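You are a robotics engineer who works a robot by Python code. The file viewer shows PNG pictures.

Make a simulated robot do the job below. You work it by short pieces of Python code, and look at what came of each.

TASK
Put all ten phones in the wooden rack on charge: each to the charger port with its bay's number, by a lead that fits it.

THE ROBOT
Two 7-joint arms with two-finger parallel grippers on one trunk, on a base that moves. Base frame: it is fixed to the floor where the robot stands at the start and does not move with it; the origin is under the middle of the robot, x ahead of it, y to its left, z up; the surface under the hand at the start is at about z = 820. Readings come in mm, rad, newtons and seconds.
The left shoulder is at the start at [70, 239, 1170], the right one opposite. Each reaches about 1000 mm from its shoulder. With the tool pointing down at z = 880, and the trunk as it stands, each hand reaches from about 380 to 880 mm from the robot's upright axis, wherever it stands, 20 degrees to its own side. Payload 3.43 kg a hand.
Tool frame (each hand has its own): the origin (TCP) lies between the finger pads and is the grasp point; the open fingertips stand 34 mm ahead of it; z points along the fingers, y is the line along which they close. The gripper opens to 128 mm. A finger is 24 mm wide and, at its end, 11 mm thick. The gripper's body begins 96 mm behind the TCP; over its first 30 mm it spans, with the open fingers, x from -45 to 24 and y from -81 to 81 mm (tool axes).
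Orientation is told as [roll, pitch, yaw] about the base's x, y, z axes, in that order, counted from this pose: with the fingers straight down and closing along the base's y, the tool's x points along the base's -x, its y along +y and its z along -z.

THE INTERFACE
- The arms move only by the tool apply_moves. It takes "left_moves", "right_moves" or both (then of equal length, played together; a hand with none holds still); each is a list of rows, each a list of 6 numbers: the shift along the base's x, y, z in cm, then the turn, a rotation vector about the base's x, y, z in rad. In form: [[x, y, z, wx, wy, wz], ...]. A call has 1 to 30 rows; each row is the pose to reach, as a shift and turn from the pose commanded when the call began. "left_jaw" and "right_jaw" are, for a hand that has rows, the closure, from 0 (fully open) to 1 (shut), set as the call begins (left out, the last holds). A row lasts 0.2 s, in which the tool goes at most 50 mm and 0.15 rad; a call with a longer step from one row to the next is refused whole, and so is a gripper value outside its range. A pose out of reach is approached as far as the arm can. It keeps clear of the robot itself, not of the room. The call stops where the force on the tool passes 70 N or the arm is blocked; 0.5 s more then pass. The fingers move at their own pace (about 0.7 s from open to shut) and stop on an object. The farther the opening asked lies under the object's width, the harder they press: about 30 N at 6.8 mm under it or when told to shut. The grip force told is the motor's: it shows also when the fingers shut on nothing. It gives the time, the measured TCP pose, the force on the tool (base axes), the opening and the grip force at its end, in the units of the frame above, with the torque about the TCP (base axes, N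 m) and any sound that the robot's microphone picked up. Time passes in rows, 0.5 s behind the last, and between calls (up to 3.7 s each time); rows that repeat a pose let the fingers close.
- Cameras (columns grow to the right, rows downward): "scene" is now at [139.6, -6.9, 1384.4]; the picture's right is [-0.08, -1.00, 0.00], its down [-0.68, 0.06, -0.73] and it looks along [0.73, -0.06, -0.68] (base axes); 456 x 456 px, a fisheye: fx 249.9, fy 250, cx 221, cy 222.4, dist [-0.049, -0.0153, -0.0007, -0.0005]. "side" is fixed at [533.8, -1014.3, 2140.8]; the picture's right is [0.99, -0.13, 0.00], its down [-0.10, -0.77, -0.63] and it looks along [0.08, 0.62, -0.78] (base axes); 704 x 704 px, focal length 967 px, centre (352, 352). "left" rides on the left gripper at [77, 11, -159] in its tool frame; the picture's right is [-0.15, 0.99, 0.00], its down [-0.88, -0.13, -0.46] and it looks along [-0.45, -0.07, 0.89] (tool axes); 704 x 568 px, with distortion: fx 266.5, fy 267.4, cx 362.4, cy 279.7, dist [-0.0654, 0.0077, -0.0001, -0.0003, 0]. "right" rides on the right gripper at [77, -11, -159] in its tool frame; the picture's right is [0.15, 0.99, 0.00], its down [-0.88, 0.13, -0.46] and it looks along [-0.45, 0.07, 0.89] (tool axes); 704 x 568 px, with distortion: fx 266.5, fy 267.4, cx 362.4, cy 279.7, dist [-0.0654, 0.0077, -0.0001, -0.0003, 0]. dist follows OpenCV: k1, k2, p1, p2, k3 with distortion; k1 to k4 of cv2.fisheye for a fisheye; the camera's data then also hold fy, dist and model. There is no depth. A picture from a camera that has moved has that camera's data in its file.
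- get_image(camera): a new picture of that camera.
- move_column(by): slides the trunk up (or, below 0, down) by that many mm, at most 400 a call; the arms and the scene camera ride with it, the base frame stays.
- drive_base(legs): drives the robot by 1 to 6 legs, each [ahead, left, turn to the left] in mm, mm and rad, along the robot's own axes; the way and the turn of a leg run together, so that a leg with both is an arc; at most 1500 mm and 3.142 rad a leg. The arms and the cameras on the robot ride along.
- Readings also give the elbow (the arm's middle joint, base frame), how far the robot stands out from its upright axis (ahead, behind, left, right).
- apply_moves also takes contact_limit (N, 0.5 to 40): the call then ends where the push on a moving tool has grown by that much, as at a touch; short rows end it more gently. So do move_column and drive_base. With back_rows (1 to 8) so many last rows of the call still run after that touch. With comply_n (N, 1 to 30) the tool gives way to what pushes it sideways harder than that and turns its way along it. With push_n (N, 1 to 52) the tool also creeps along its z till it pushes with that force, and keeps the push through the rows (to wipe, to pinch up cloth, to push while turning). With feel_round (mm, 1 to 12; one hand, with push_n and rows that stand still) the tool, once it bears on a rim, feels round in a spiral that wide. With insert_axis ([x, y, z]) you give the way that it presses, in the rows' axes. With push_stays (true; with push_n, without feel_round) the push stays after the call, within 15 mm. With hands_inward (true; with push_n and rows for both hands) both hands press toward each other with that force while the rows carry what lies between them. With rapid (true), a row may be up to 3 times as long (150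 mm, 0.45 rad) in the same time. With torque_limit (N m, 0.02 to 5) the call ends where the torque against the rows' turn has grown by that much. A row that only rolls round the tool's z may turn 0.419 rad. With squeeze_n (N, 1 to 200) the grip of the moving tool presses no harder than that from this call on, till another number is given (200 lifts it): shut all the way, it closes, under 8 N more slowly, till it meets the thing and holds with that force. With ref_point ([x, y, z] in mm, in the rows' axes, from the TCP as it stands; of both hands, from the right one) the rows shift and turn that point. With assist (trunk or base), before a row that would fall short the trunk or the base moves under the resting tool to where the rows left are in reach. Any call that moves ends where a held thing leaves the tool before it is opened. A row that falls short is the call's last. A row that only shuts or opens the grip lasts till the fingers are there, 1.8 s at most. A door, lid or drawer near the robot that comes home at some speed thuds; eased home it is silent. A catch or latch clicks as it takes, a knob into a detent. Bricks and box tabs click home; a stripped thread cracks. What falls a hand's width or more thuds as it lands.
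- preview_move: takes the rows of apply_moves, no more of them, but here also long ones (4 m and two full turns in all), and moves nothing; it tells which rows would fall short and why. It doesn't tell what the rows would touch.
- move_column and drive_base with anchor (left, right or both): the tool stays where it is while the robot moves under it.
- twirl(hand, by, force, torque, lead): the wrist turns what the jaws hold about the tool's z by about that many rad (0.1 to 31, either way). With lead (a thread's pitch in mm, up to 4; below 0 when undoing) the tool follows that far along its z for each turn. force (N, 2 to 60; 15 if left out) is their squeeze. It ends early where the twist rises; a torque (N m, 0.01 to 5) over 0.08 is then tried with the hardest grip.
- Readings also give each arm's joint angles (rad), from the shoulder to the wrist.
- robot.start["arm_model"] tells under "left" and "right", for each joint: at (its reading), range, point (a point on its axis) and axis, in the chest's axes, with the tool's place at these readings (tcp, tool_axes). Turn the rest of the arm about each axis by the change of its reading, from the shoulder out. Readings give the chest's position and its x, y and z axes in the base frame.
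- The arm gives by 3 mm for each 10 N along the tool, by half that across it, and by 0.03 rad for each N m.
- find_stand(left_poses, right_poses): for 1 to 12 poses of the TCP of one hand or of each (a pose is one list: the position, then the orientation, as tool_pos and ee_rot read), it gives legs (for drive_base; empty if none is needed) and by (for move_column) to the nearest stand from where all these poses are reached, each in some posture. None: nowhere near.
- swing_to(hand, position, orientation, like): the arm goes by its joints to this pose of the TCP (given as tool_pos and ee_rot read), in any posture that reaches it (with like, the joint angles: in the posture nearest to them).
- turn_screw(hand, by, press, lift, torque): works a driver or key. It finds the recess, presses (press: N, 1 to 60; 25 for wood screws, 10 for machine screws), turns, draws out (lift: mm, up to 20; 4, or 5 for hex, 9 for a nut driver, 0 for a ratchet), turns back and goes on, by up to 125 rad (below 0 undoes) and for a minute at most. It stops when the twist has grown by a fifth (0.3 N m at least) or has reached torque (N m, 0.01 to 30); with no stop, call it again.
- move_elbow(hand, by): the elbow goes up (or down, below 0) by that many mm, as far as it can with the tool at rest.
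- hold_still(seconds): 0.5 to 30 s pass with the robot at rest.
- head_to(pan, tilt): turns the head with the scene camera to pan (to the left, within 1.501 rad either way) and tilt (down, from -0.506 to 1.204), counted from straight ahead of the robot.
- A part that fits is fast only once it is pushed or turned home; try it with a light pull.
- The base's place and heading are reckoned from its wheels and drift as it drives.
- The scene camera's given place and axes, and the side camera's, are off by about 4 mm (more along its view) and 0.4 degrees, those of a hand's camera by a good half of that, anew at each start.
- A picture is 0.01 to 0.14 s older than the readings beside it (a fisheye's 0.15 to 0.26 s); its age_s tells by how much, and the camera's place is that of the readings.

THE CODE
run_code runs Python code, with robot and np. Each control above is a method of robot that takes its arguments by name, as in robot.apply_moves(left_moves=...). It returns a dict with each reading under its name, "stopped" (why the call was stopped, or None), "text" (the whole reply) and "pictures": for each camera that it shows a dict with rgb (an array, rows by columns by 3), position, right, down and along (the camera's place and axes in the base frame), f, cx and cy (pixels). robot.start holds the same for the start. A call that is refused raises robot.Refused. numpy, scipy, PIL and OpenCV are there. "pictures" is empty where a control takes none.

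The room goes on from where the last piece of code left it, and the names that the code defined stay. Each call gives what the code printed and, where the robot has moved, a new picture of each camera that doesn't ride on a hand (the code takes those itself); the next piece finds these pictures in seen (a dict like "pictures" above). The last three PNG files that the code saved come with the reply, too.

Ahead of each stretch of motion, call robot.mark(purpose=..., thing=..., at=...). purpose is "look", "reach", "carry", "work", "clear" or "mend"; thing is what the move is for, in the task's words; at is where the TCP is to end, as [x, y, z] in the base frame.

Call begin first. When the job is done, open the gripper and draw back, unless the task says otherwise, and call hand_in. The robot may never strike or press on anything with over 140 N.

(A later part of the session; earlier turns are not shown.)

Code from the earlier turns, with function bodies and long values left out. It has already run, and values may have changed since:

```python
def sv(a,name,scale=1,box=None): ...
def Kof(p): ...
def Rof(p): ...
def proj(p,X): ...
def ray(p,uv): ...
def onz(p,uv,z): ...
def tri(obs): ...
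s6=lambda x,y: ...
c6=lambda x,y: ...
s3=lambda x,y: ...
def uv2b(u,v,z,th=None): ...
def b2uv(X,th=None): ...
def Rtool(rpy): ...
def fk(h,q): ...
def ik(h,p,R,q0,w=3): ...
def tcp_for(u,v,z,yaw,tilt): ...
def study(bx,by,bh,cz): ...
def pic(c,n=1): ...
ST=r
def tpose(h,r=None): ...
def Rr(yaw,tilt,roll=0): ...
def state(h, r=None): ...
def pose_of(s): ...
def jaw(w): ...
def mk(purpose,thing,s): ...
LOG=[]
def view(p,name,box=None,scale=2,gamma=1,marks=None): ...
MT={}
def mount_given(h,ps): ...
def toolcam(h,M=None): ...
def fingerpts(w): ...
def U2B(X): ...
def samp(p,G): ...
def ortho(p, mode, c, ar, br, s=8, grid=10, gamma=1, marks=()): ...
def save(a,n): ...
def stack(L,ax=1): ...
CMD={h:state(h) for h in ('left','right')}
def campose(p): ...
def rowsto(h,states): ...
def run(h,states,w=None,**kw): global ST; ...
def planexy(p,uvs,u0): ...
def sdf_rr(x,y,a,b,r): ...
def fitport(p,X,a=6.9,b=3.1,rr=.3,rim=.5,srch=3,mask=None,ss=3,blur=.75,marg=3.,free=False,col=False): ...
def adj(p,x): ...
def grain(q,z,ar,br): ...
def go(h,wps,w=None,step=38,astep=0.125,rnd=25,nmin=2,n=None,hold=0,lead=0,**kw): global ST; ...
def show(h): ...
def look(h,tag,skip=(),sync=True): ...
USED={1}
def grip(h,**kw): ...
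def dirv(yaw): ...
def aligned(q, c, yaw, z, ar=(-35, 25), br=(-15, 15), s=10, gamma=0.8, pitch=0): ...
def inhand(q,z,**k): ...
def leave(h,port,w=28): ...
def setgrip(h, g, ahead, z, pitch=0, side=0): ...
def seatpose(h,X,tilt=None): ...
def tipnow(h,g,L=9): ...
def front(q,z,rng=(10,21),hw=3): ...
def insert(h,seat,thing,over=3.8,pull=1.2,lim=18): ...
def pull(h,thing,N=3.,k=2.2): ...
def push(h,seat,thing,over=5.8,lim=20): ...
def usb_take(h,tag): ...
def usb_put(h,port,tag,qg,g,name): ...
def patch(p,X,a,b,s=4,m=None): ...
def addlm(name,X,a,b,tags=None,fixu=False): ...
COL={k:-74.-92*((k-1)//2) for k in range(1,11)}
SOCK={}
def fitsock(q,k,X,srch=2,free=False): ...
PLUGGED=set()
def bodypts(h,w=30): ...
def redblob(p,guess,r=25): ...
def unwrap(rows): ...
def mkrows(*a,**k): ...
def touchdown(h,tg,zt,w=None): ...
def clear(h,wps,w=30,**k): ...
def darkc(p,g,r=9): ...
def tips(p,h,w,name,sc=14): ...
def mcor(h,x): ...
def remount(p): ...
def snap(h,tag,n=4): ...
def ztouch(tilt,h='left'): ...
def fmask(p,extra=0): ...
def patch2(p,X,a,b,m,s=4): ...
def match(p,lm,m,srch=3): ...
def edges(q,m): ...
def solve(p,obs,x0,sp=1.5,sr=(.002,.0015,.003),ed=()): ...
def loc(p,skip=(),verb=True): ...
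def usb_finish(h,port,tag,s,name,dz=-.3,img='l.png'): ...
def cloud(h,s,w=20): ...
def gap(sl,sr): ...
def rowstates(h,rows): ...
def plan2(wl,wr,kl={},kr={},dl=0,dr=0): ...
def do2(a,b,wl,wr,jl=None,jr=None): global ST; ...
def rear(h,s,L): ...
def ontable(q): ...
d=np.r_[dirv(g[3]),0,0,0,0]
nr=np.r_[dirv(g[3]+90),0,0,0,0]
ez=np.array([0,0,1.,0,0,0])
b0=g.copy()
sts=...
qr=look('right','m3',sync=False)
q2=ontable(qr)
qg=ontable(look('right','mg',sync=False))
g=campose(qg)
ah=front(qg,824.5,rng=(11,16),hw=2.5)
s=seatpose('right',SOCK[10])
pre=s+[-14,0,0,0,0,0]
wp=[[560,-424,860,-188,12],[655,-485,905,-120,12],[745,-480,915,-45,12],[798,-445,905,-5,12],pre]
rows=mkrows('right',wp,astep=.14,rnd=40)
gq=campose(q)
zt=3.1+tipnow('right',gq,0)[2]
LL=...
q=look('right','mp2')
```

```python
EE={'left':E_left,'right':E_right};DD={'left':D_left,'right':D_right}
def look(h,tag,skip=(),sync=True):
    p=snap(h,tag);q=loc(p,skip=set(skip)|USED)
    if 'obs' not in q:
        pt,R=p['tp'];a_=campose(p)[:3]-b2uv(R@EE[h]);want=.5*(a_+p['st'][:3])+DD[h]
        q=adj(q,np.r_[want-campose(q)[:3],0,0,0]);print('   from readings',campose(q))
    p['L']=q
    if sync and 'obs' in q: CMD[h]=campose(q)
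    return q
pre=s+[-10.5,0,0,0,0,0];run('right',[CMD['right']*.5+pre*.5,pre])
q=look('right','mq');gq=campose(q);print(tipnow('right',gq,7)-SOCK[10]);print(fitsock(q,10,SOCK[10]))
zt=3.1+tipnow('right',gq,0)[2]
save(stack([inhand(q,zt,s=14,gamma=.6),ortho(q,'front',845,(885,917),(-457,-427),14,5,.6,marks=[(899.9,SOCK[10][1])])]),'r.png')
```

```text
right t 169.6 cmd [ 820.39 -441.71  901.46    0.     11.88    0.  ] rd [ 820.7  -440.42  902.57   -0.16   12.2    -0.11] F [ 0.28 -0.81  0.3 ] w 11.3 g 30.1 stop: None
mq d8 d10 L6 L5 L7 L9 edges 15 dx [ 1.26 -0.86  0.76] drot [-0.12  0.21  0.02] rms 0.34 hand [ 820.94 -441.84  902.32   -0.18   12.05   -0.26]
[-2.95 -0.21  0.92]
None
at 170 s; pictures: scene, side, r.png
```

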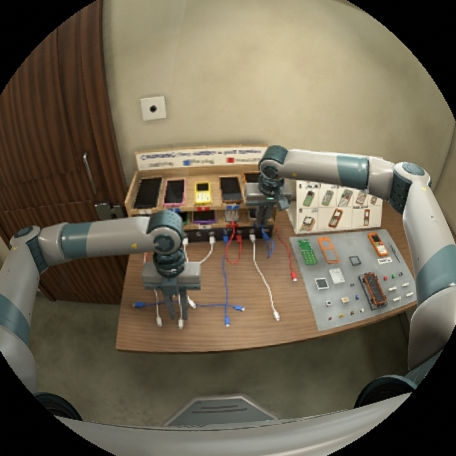

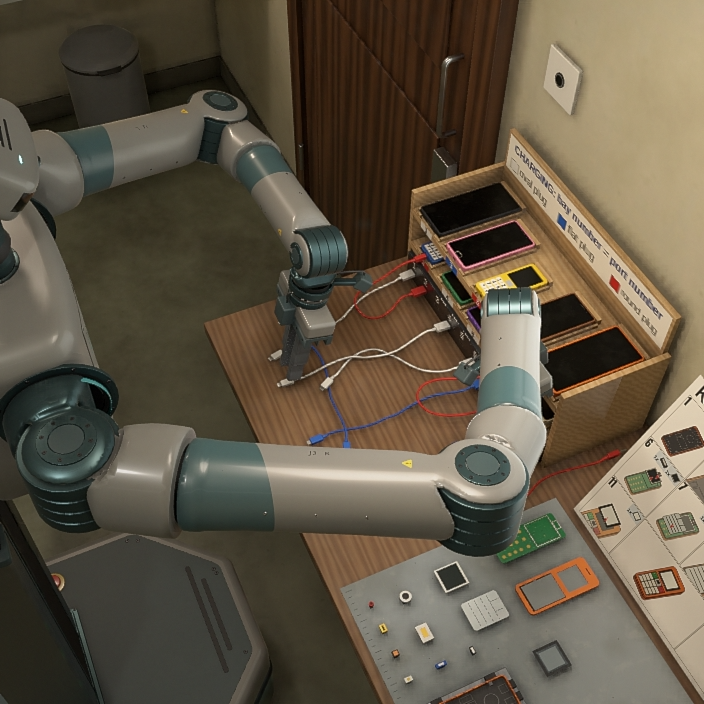

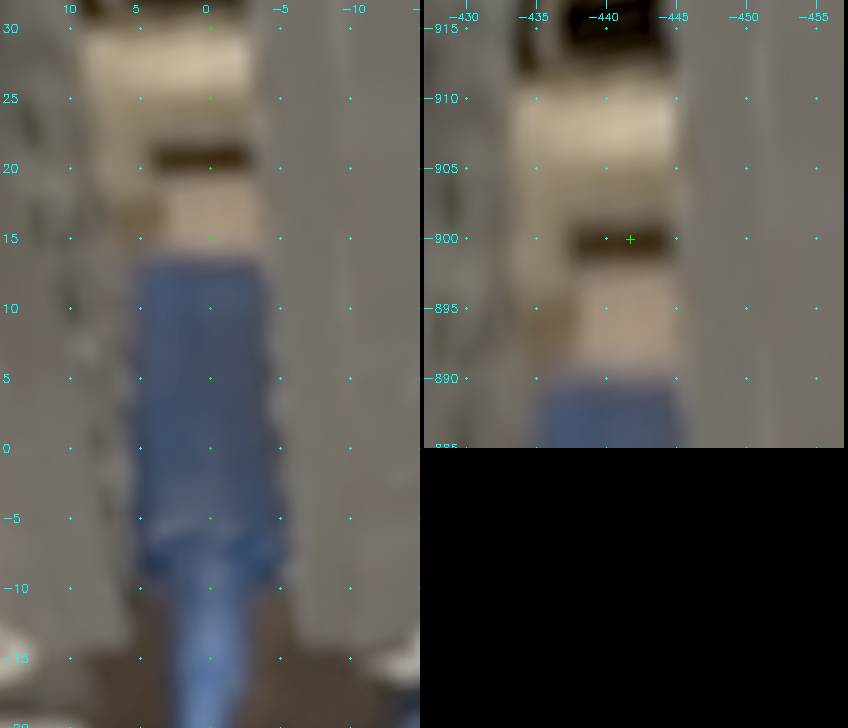

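```python
ok=push('right',s+[0,.25,-.5,0,0,0],'press the flat plug into phone 10',over=4.5,lim=12)
q=look('right','mi',sync=False);gq=campose(q);print(tipnow('right',gq,0))
ims=[inhand(q,3.1+tipnow('right',gq,0)[2],s=14,gamma=.6),ortho(q,'front',845,(885,917),(-457,-427),14,5,.6,marks=[(899.9,SOCK[10][1])])];save(stack(ims),'r.png')
if ok:
    f=pull('right','the plug in phone 10',N=2.8)
    q=look('right','mj',sync=False);gq=campose(q);print(tipnow('right',gq,0));save(stack(ims+[inhand(q,3.1+tipnow('right',gq,0)[2],s=14,gamma=.6)]),'r.png')
```

```text
right t 171.5 cmd [ 835.39 -441.46  900.96    0.     11.88    0.  ] rd [ 830.   -441.09  901.08    0.3    11.52   -0.11] F [-9.47  0.45  1.1 ] w 11.3 g 30.1 stop: None
    ['heard: snap']
mi d3 d8 d9 d10 L6 L5 L7 edges 15 dx [ 1.13 -0.34 -0.07] drot [-0.21  0.04  0.23] rms 0.27 hand [ 830.96 -441.77  901.22    0.52   11.56   -0.18]
[ 845.05 -441.64  899.57]
right t 172.8 cmd [ 829.82 -441.46  900.96    0.     11.88    0.  ] rd [ 831.41 -441.65  900.57    0.34   12.2     0.34] F [ 3.27 -0.25  1.3 ] w 11.3 g 29.7 stop: None
mj d3 d6 d8 d9 d10 L6 L5 L7 edges 14 dx [ 1.35 -0.59  0.26] drot [-0.13  0.1   0.07] rms 0.33 hand [ 830.26 -441.76  901.14    0.49   12.25    0.32]
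[ 844.37 -441.62  899.66]
at 173 s; pictures: scene, side, r.png
```

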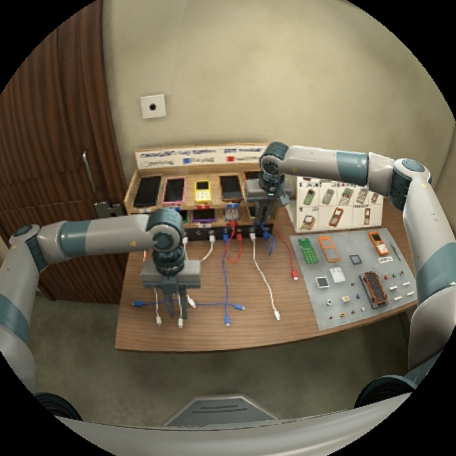

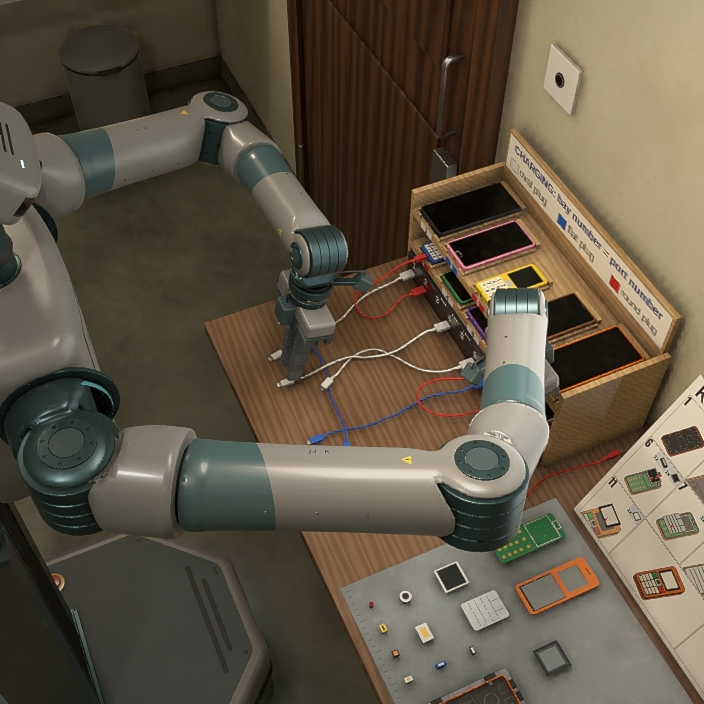

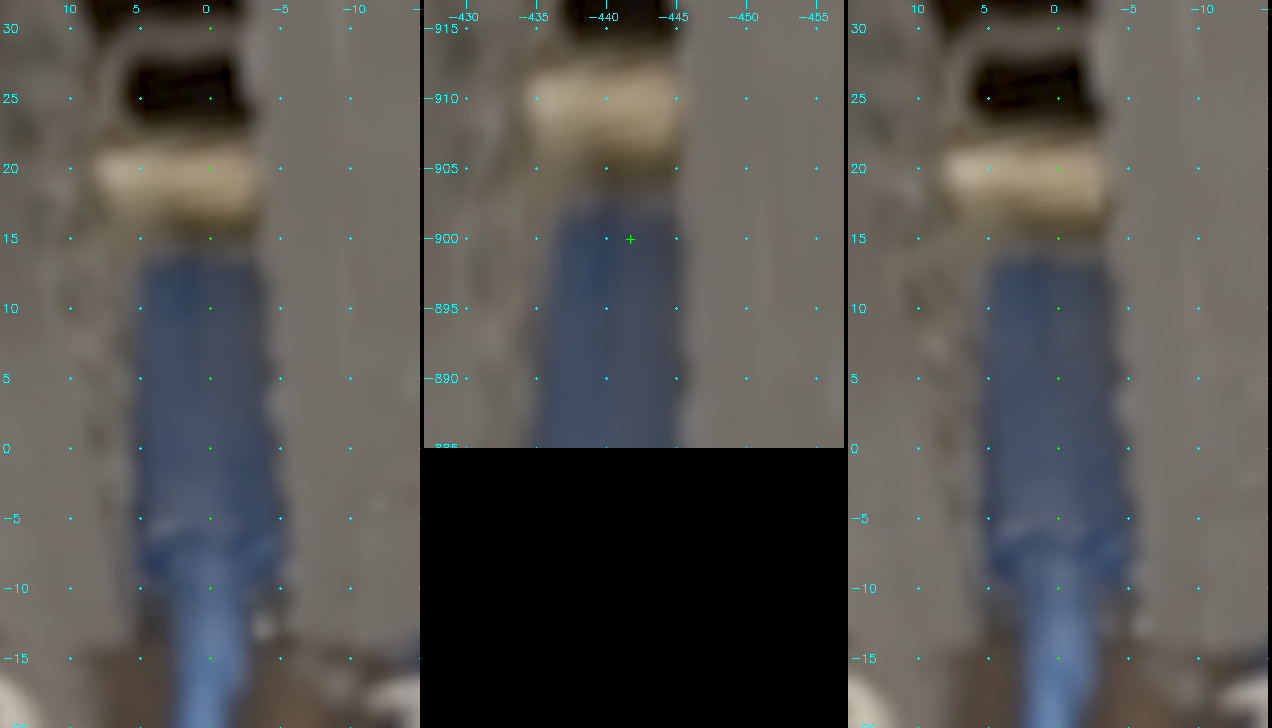

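```python
PLUGGED.add(10)
CMD['right']=campose(q)+[-1.4,0,0,0,0,0]
wp=[[817,-442,930,0,12],[760,-480,950,-20,12],[640,-520,930,-70,12]]
clear('right',wp,w=20,rnd=20)
mk('clear','let go of the plug in phone 10',wp[-1])
go('right',wp,w=21,lead=1,rnd=20)
qr=look('right','o0')
ql=look('left','n1b');CMD['left']=campose(ql)
save(aligned(ql,(534.5,-177.8),178,824.8,ar=(-30,30),br=(-20,20)),'l.png');view(qr,'r.png',(0,0,704,440),2)
```

```text
rows 13 rack clearance [8, 26, 42, 58, 73, 86, 100, 101, 102, 107, 116, 124, 129] | every row is in reach
right t 177.0 cmd [ 640. -520.  930.  -70.   12.    0.] rd [ 640.67 -518.92  927.92  -70.47   11.8    -0.17] F [0.4 0.3 0. ] w 20.8 g 0.1 stop: None
o0 d8 d9 d10 L9 edges 6 dx [0.24 0.09 0.42] drot [-0.08  0.03  0.23] rms 0.09 hand [ 641.46 -519.97  929.31  -70.11   11.79    0.  ]
n1b too few landmarks; hand [ 539.37 -180.25  851.62  177.87   12.36   -0.74]
   from readings [ 536.76 -179.24  851.84  177.87   12.36   -0.74]
at 177 s; pictures: scene, side, l.png, r.png
```

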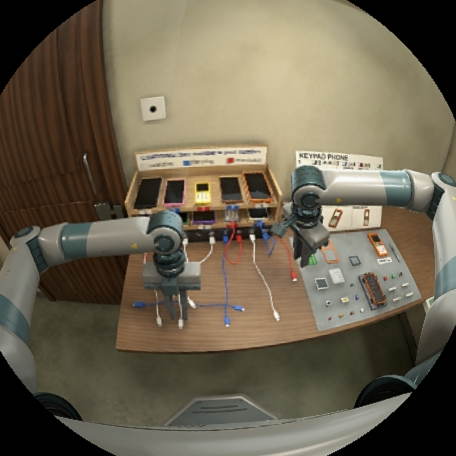

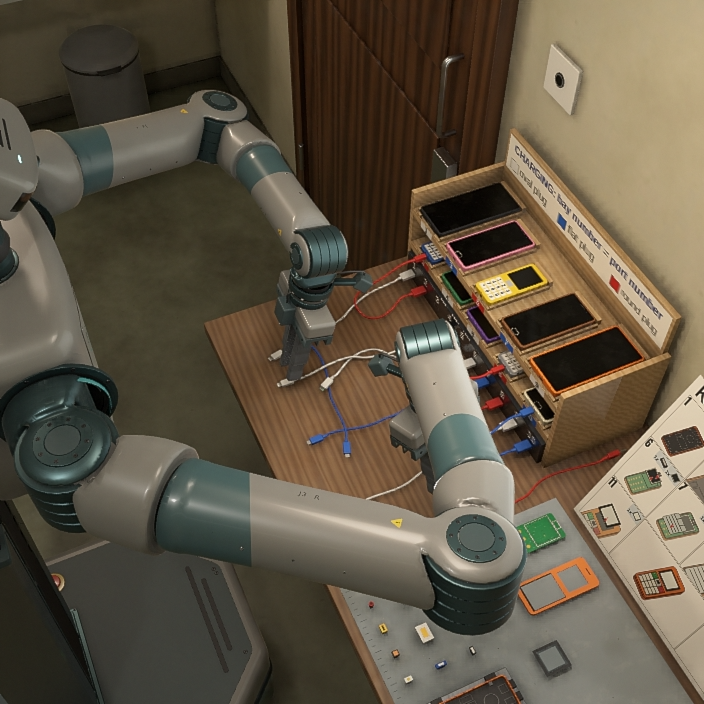

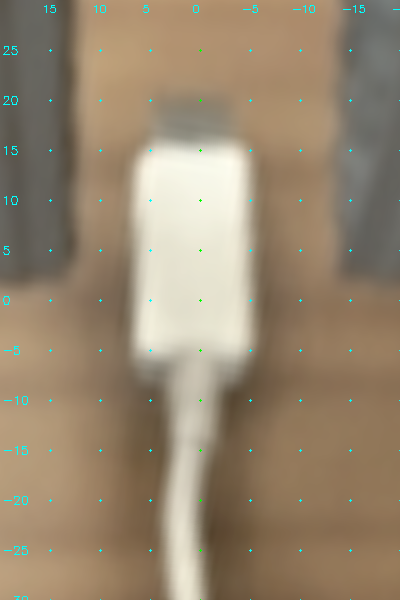

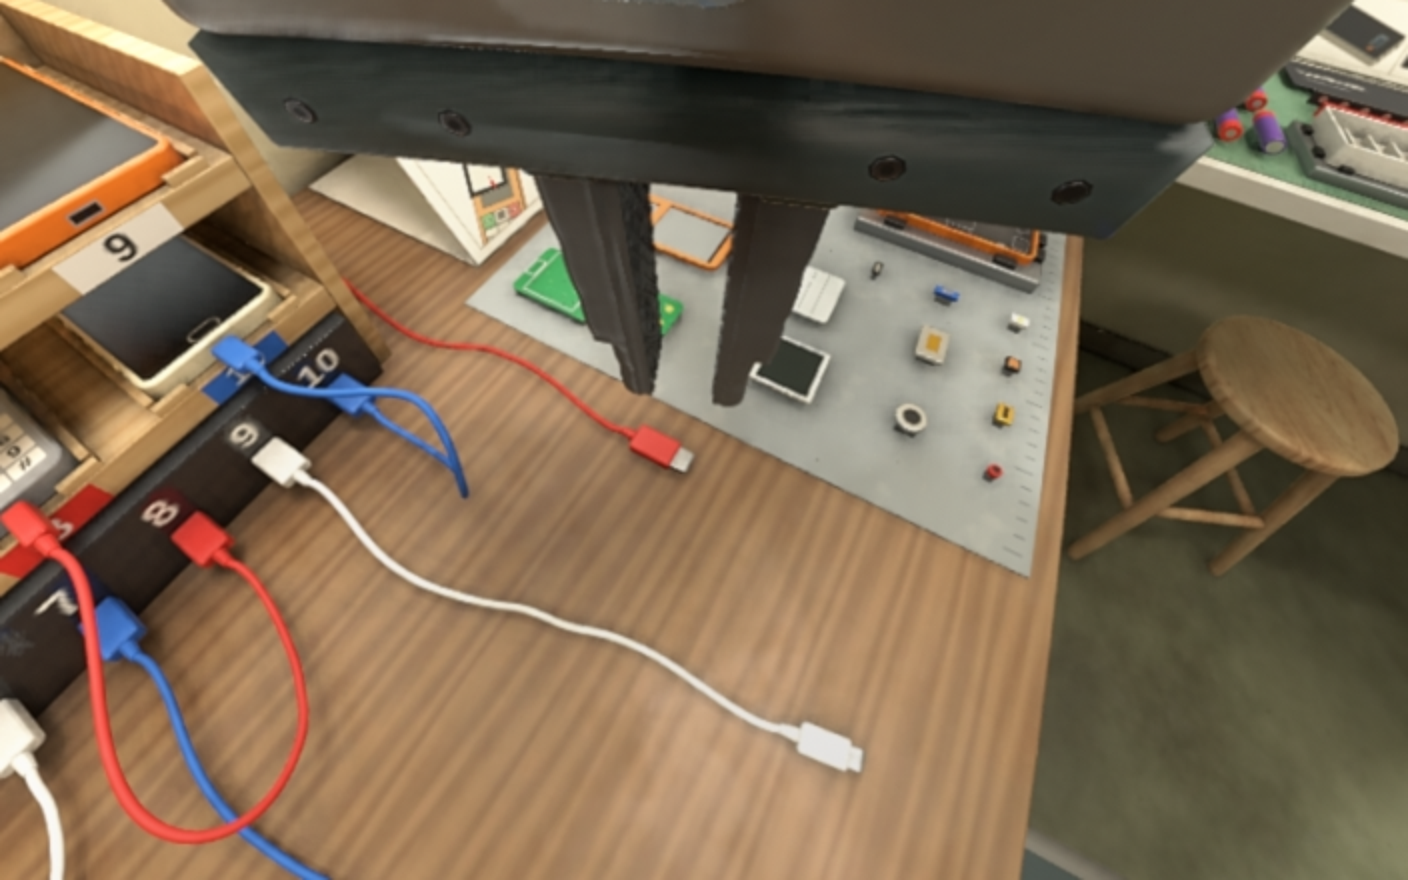

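```python
def tail_take(h,c,yaw,tilt,tag,ztop,wr,w=None):
    touchdown(h,[c[0],c[1],0,yaw,tilt],ztouch(tilt,h),w=w);assert ST['stopped']
    q=look(h,tag+'t',sync=False);g=campose(q);dz=g[2]-ztouch(g[4],h);print('touch height off by',dz);q=ontable(q)
    save(inhand(q,ztop,s=14),'l.png');assert abs(dz)<2.2
    CMD[h]=campose(q);grip(h);assert wr[0]<ST[h+'_grip_width']<wr[1]
    qg=ontable(look(h,tag+'g',sync=False));g=campose(qg);ah=front(qg,ztop,rng=(11.5,16.5),hw=2.5);print(g,'ahead',ah);CMD[h]=g.copy()
    save(stack([inhand(q,ztop,s=14),inhand(qg,ztop,s=14)]),'l.png');return qg,g,ah
def atsock(h,k,tag,qg,ztop,half,L):
    q=look(h,tag+'p');gq=campose(q);print('tip err',tipnow(h,gq,L)-SOCK[k]);X=SOCK[k]
    save(stack([inhand(qg,ztop,s=14,gamma=.7),inhand(q,half+tipnow(h,gq,0)[2],s=14,gamma=.7),ortho(q,'front',845,(X[2]-18,X[2]+14),(X[1]-15,X[1]+15),14,5,.6,marks=[(X[2],X[1])])]),'l.png');view(q,'l2.png',(0,0,704,440),2);return q
c=np.array([534.5,-177.8])+1.9*dirv(178)+.6*dirv(268)
mk('reach','oval plug of the second white lead',[*c,821.3,178,12])
qg,g,ah=tail_take('left',c,178,12,'n',824.9,(10.5,13.5))
setgrip('left',g,ah,821.6);s=seatpose('left',SOCK[4]);pre=s+[-13,0,0,0,0,0];print(s)
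wp=[[556,-176,858,171,12],[655,-140,905,115,12],[745,-145,915,45,12],[798,-164,904,5,12],pre]
rows=mkrows('left',wp,astep=.14,rnd=40);print([int(gap(x,CMD['right'])) for x in rowstates('left',rows)])
clear('left',wp,w=12,astep=.14,rnd=40)
mk('carry','oval plug of the second white lead to phone 4',pre)
go('left',wp,astep=.14,rnd=40)
q=atsock('left',4,'n',qg,824.9,3.3,7)
```

```text
left t 180.0 cmd [ 532.58 -178.33  816.79  178.     12.      0.  ] rd [ 533.91 -173.63  822.83  177.5    11.86   -0.22] F [ 0.65 -0.61 -0.1 ] w 21.7 g 0.1 stop: stopped in row 13 (left hand): the force on the tool changed by as much as was asked; the commanded pose now lies on the row's line, as far along as the tool got
nt too few landmarks; hand [ 535.41 -179.93  820.61  177.87   11.85   -0.29]
   from readings [ 532.68 -177.36  821.21  177.87   11.85   -0.29]
touch height off by -0.057022717427344105
left t 180.6 cmd [ 532.68 -177.36  821.26  177.87   11.85   -0.29] rd [ 533.72 -173.62  823.04  177.42   11.98   -0.34] F [-0.78  0.55 -0.1 ] w 11.1 g 30.2 stop: None
ng too few landmarks; hand [ 535.26 -180.09  820.83  177.88   11.91   -0.35]
   from readings [ 532.51 -177.43  821.43  177.88   11.91   -0.35]
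[ 532.51 -177.43  821.28  177.88   11.91   -0.35] ahead 13.999999999999991
[ 831.14 -165.86  899.5     0.     11.91    0.  ]
[147, 137, 133, 133, 135, 136, 134, 133, 128, 121, 116, 114, 114, 118, 124, 127, 134, 143, 151, 158, 166, 176, 186, 194]
rows 24 rack clearance [159, 146, 137, 132, 128, 115, 106, 100, 95, 88, 83, 81, 78, 72, 67, 64, 61, 59, 57, 51, 42, 33, 23, 11] | every row is in reach
left t 186.0 cmd [ 818.14 -165.86  899.5     0.     11.91    0.  ] rd [ 821.59 -165.19  901.15   -0.23   12.03    0.34] F [ 0.61 -0.39 -0.2 ] w 11.1 g 29.7 stop: None
np p3 p5 d2 d3 d5 d6 d7 d8 L6 L8 L1 L5 L7 L9 edges 13 dx [ 0.52 -1.9   0.32] drot [0.1  0.27 0.36] rms 0.15 hand [ 818.86 -165.69  900.16    0.13   11.85    0.62]
tip err [-5.27  0.21  0.64]
at 186 s; pictures: scene, side, l.png, l2.png
```

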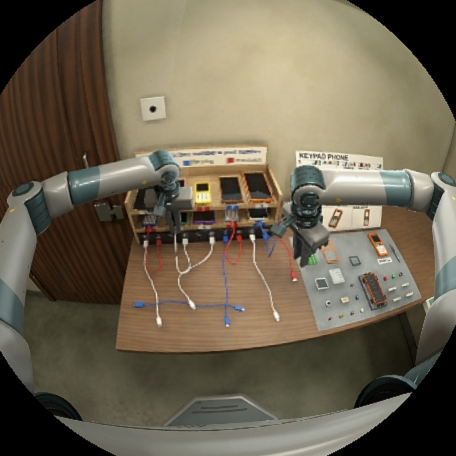

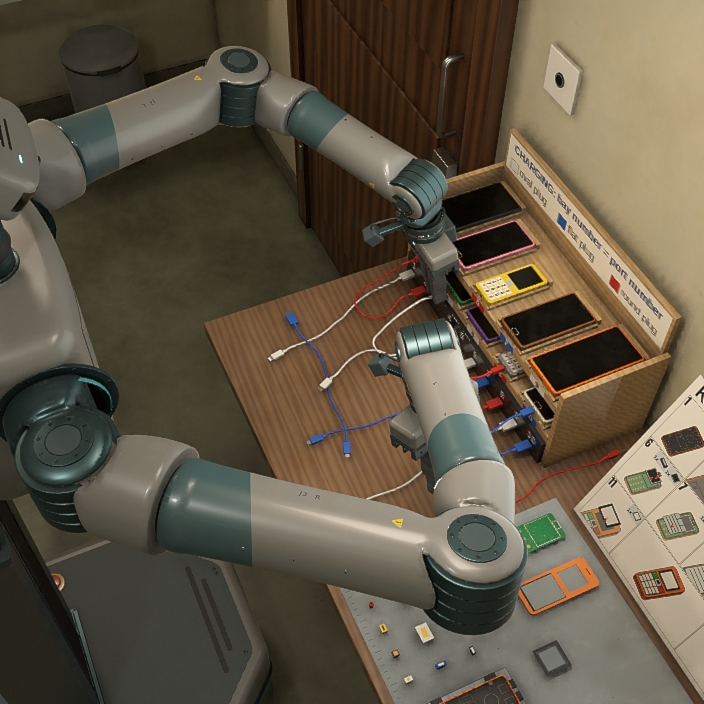

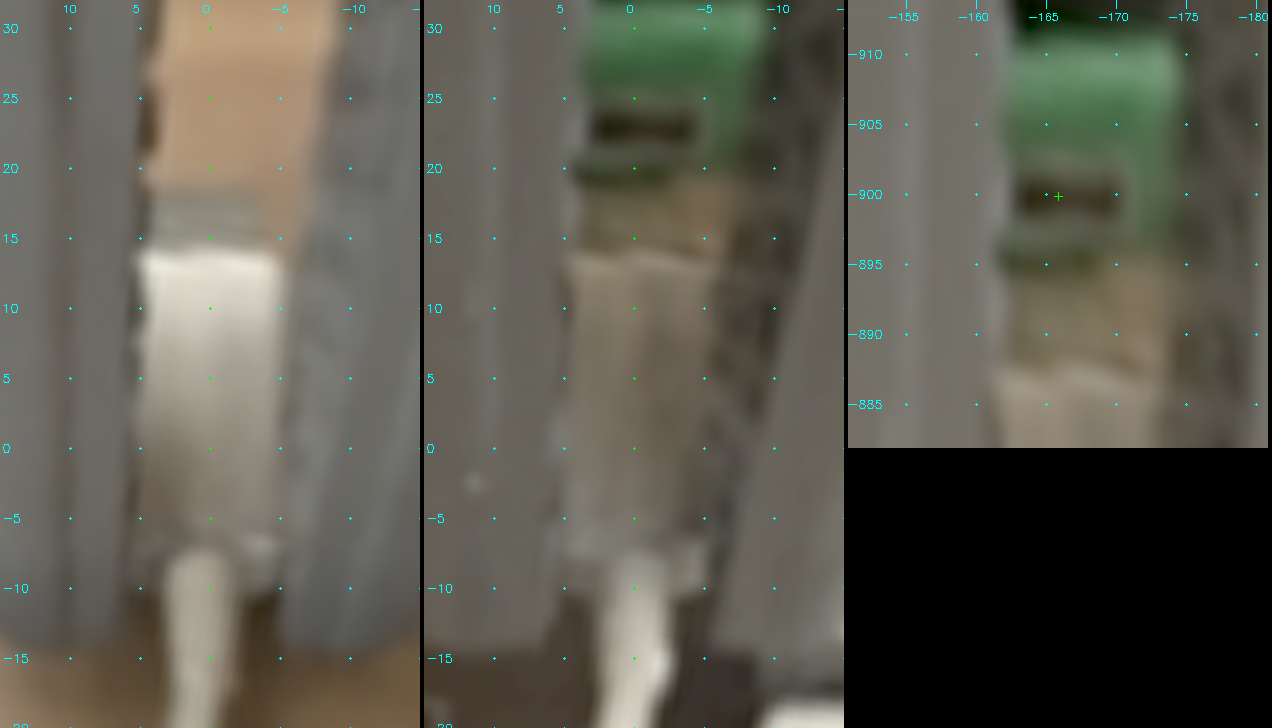

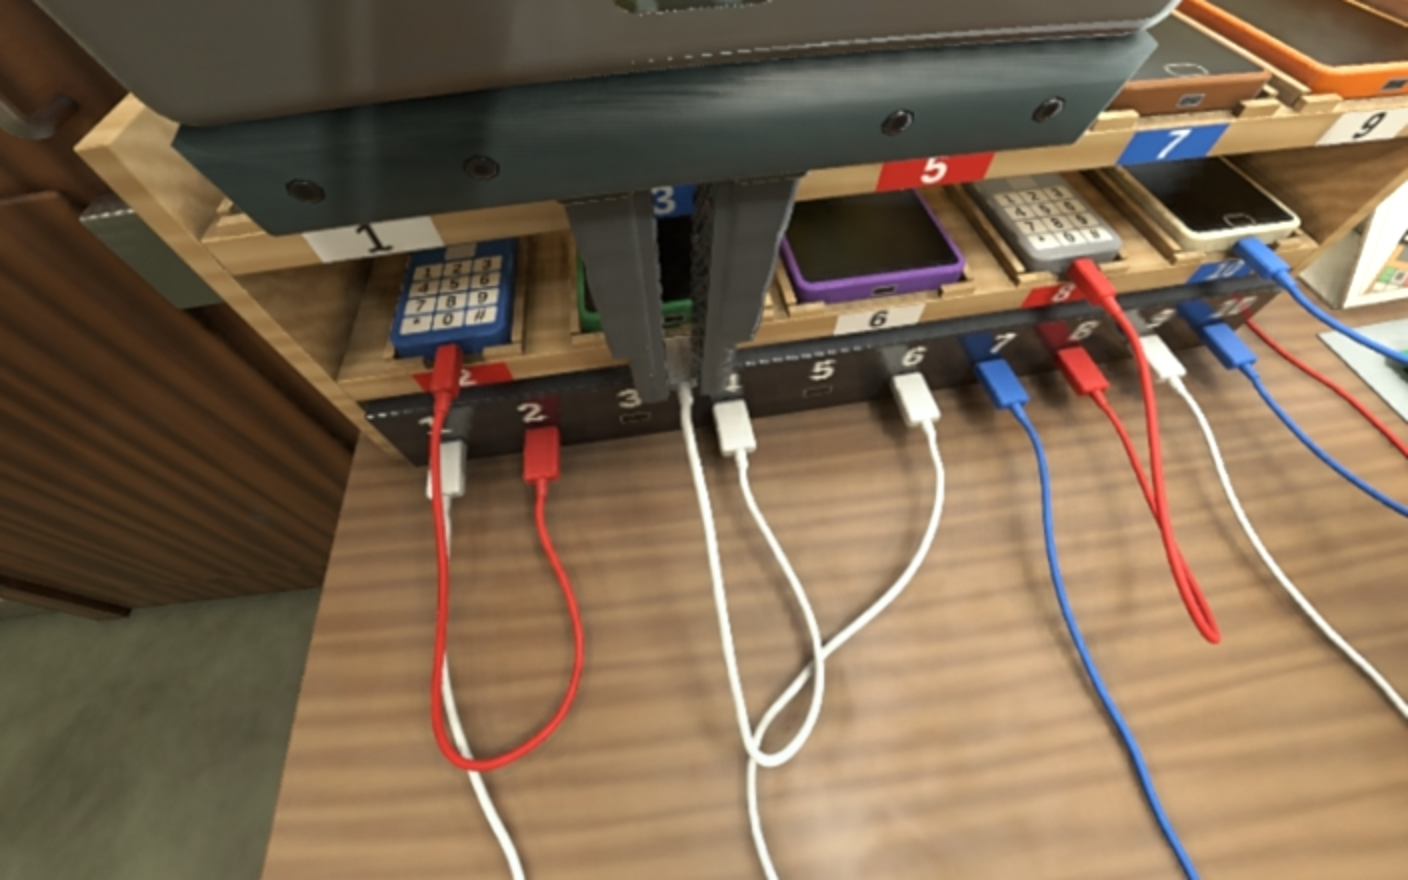

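```python
def ph_finish(h,k,tag,s,half,name,over=4.5,lim=12):
    ok=push(h,s,'press the %s into phone %d'%(name,k),over=over,lim=lim)
    q=look(h,tag+'i',sync=bool(ST['stopped']) and False);gq=campose(q);print('face',tipnow(h,gq,0));X=SOCK[k]
    ims=[inhand(q,half+tipnow(h,gq,0)[2],s=14,gamma=.6),ortho(q,'front',845,(X[2]-18,X[2]+14),(X[1]-15,X[1]+15),14,5,.6,marks=[(X[2],X[1])])];save(stack(ims),'l.png')
    assert ok
    f=pull(h,'the plug in phone %d'%k,N=2.8)
    q=look(h,tag+'j',sync=False);gq=campose(q);print('face',tipnow(h,gq,0));save(stack(ims+[inhand(q,half+tipnow(h,gq,0)[2],s=14,gamma=.6)]),'l.png')
    CMD[h]=gq-[f/2.2,0,0,0,0,0];PLUGGED.add(k);return q
q=ph_finish('left',4,'n',s+[0,-.4,-.1,0,0,0],3.3,'oval plug')
```

```text
left t 188.2 cmd [ 835.64 -166.26  899.4     0.     11.91    0.  ] rd [ 832.72 -164.7   899.18   -0.52   11.52   -0.22] F [-7.51 -0.66  2.3 ] w 11.1 g 30.6 stop: None
    ['heard: snap']
ni p3 p5 d2 d3 d4 d5 d6 d7 d8 L6 L8 L1 L5 L7 L9 edges 12 dx [-1.98 -1.91 -1.23] drot [0.08 0.02 0.5 ] rms 0.16 hand [ 831.02 -165.83  899.88   -0.12   11.57   -0.07]
face [ 845.03 -165.86  900.12]
left t 188.9 cmd [ 830.95 -166.26  899.4     0.     11.91    0.  ] rd [ 832.67 -164.76  899.04   -0.59   11.97   -0.28] F [-1.1  -2.28  1.6 ] w 11.1 g 30.6 stop: None
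nj p3 p5 d2 d3 d4 d5 d6 d7 d8 L6 L8 L1 L5 L7 L9 edges 12 dx [-2.23 -2.54 -0.38] drot [0.17 0.14 0.57] rms 0.17 hand [ 831.07 -165.82  899.72   -0.1    12.03   -0.05]
face [ 845.07 -165.84  900.08]
at 189 s; pictures: scene, side, l.png
```

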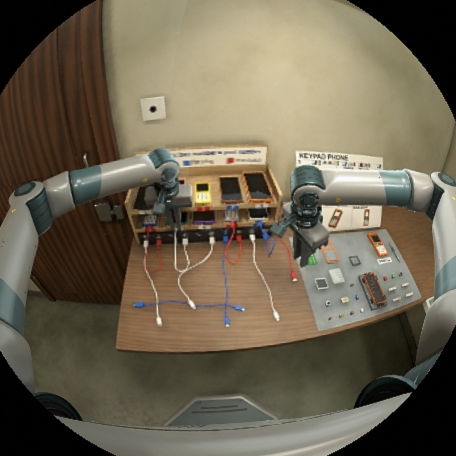

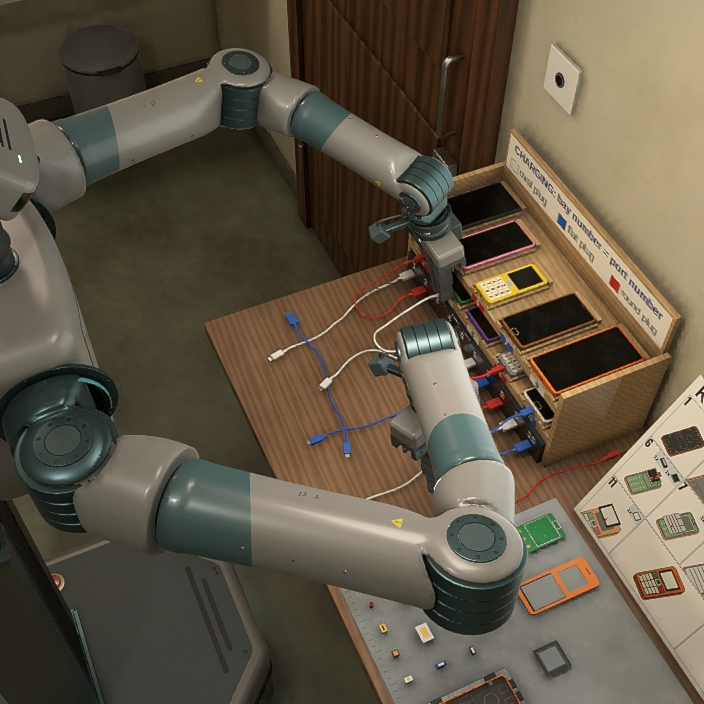

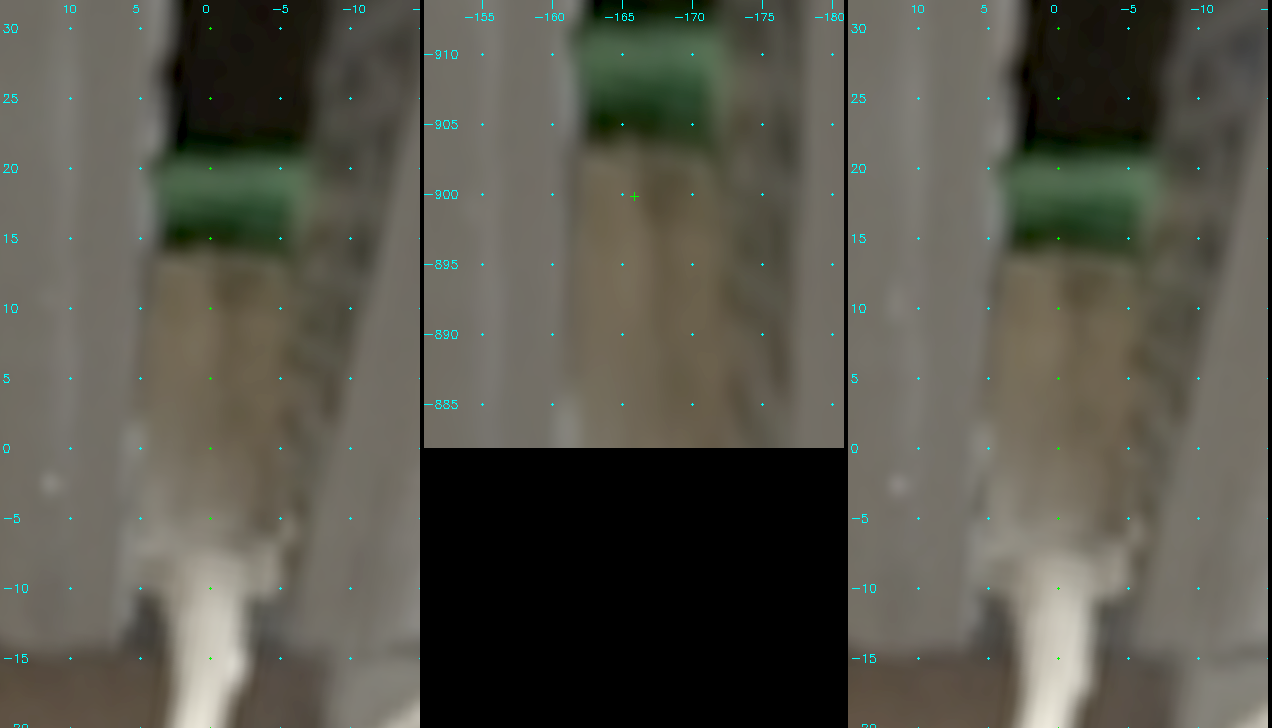

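```python
f=pull('left','the plug in phone 4',N=2.8,k=1.9)
q=look('left','nk',sync=False);gq=campose(q);print('face',tipnow('left',gq,0));save(inhand(q,3.3+tipnow('left',gq,0)[2],s=14,gamma=.6),'l.png')
assert f>1 and tipnow('left',gq,0)[0]>843.8
CMD['left']=gq-[f/2.2,0,0,0,0,0]
def ph_leave(h,k,w=21,up=28):
    e=CMD[h]+[-12,0,up,0,0,0];mk('clear','let go of the plug in phone %d'%k,e);go(h,[e],w=w,lead=1,step=20)
ph_leave('left',4)
wp=[[760,-170,940,35,12],[650,-190,905,140,12],[602,-202,858,207,10]]
rows=mkrows('left',wp,astep=.142,rnd=50);print([int(gap(x,CMD['right'])) for x in rowstates('left',rows)])
clear('left',wp,astep=.142,rnd=50)
mk('reach','oval plug of the third white lead',[594,-207,824,207,10])
go('left',wp,w=22,astep=.142,rnd=50)
ql=look('left','q1')
LL={p['tag']:p['L'] for p in LOG if 'L' in p}
save(stack([aligned(qq,(592,-209),207,827,ar=(-30,30),br=(-22,22)) for qq in (ql,LL['n1b'],LL['k3'])]),'l2.png');view(ql,'l3.png',(0,0,704,440),2)
for qq in (ql,LL['n1b'],LL['k3']): print(b2uv(qq['position']))
```

```text
left t 189.6 cmd [ 829.51 -165.82  899.72   -0.1    12.03   -0.05] rd [ 832.18 -163.99  900.29   -0.37   12.38   -0.28] F [ 4.64 -1.92  2.6 ] w 11.1 g 30.2 stop: None
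nk p3 p5 d2 d3 d4 d5 d6 d7 d8 L6 L8 L1 L5 L7 L9 edges 12 dx [-0.22 -0.86 -0.87] drot [0.11 0.02 0.61] rms 0.16 hand [ 830.47 -165.48  899.63   -0.01   12.47   -0.12]
face [ 844.47 -165.48  900.1 ]
left t 191.9 cmd [ 816.36 -165.48  927.63   -0.01   12.47   -0.12] rd [ 817.22 -163.54  927.11   -0.41   11.75   -0.22] F [ 0.04 -0.22  0.5 ] w 21.1 g 0.1 stop: None
[181, 165, 151, 140, 131, 119, 110, 103, 95, 90, 90, 94, 94, 95, 95, 99, 105, 109, 111, 114, 117, 117, 116, 115, 115, 117, 120, 121]
rows 28 rack clearance [18, 28, 37, 46, 54, 60, 67, 73, 78, 79, 77, 76, 75, 77, 79, 84, 89, 92, 97, 97, 94, 94, 95, 97, 99, 104, 109, 112] | every row is in reach
left t 198.1 cmd [ 602. -202.  858.  207.   10.    0.] rd [ 603.73 -200.28  857.75  206.61    9.28    0.06] F [-0.7   0.11 -0.4 ] w 22.2 g 0.1 stop: None
q1 too few landmarks; hand [ 604.49 -203.33  857.75  207.16    9.27   -0.15]
   from readings [ 602.06 -202.82  857.26  207.16    9.27   -0.15]
[ 700.87 -164.59 1034.72]
[ 650.99 -196.34 1023.22]
[ 658.33 -241.61 1063.34]
at 198 s; pictures: scene, side, l.png, l2.png, l3.png
```

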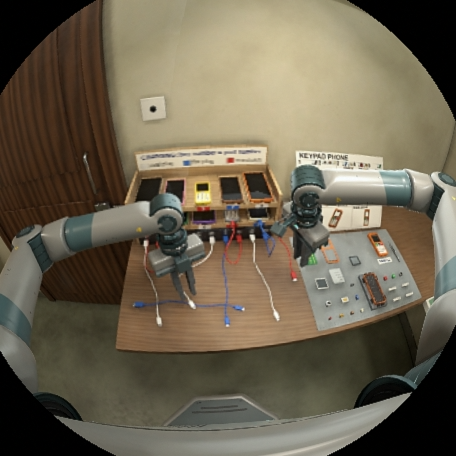

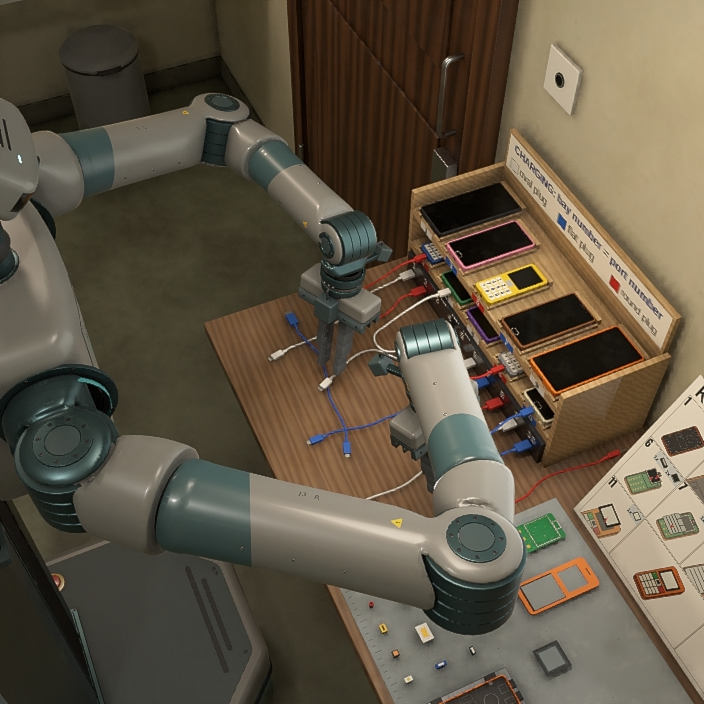

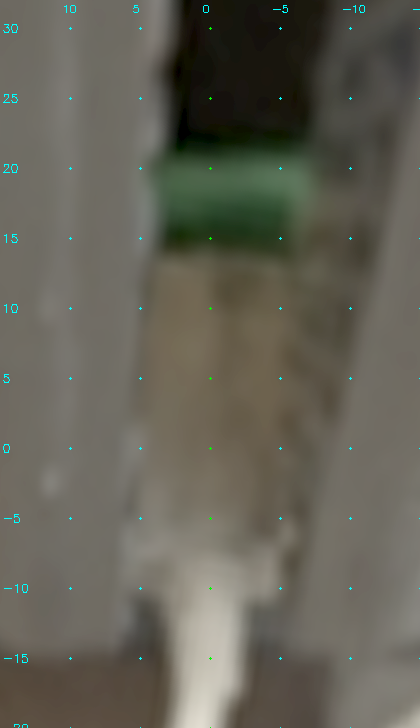

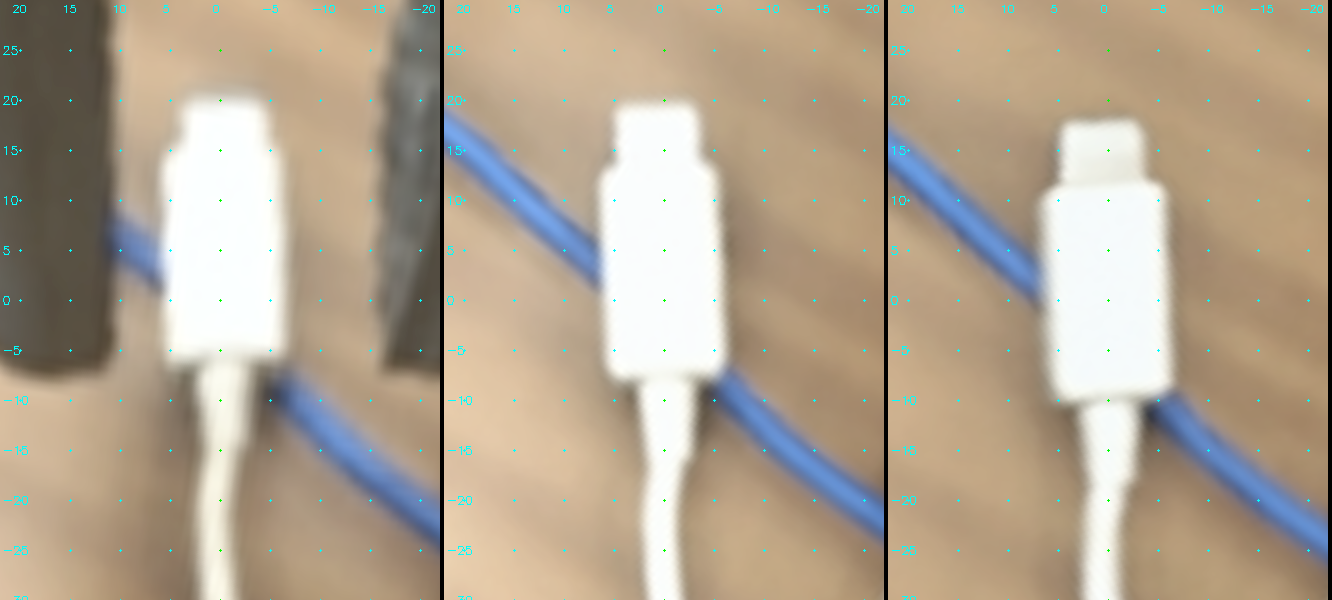

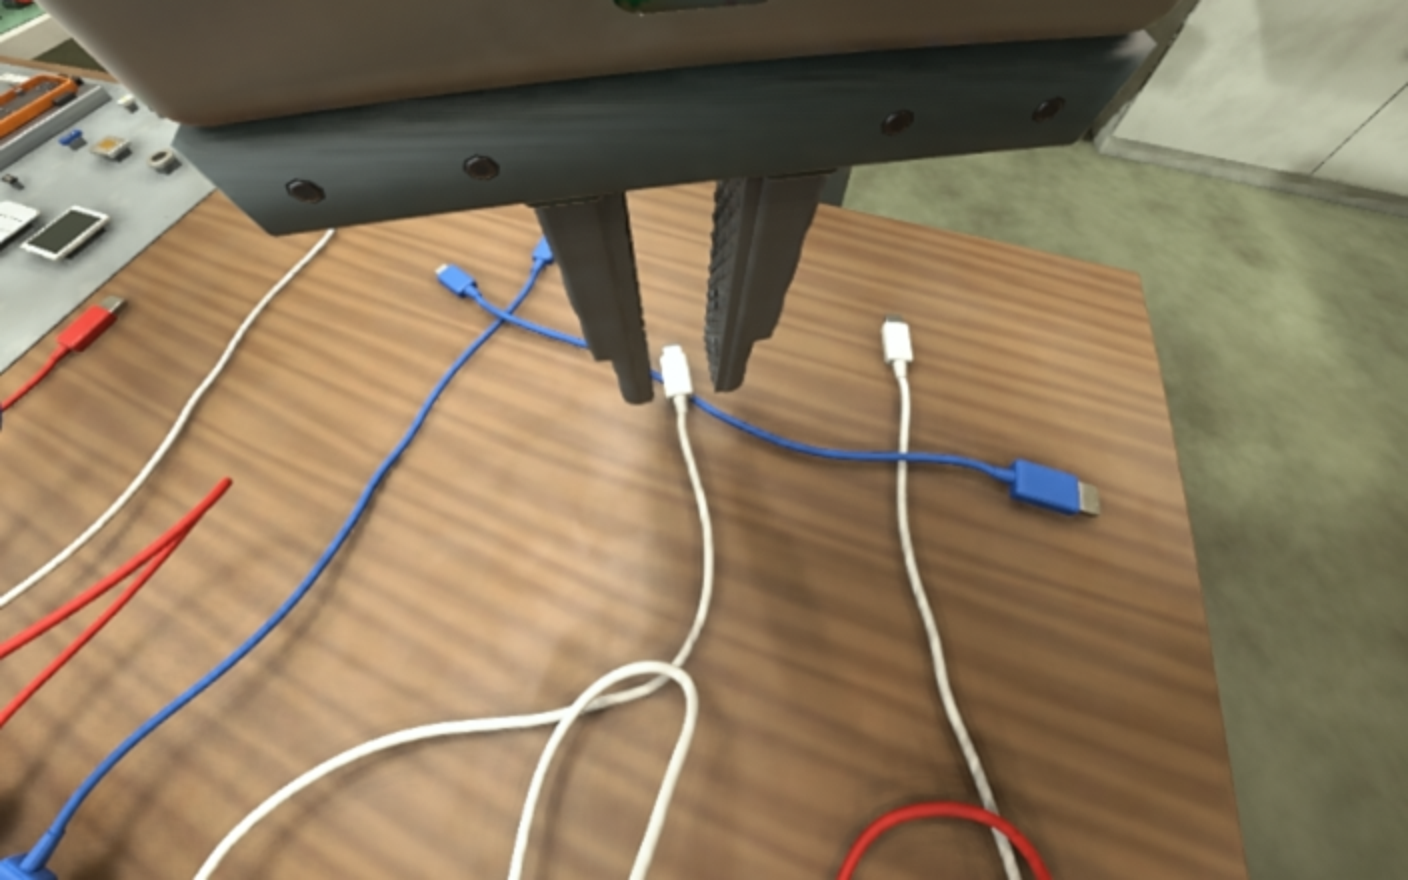

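```python
qs=pic('side',12);qc=pic('scene',8)
# register the side camera on plugs and labels whose places are known
def cen(p,X,r,sel):
    c=proj(p,U2B(X))[0];x,y=int(round(c[0])),int(round(c[1]));a=p['rgb'][y-r:y+r+1,x-r:x+r+1].astype(float);w=sel(a);yy,xx=np.mgrid[-r:r+1,-r:r+1];return np.array([x+(w*xx).sum()/w.sum(),y+(w*yy).sum()/w.sum()])
ql2=snap('left','q1b',n=8);ql2=dict(ql,rgb=ql2['rgb'])
save(stack([aligned(ql2,(592,-209),207,827,ar=(-22,26),br=(-12,12),s=18,gamma=1.6),aligned(LL['n1b'],(534.5,-177.8),178,824.9,ar=(-22,26),br=(-12,12),s=18,gamma=1.6),aligned(qs,(588,-209),207,825,ar=(-22,26),br=(-14,14),s=18,gamma=1)]),'l.png')
sv(qs['rgb'],'s.png',14,(260,340,345,400))
print(b2uv(qs['position']))
```

```text
[  218.83 -1125.1   2140.8 ]
at 198 s; pictures: l.png, s.png
```

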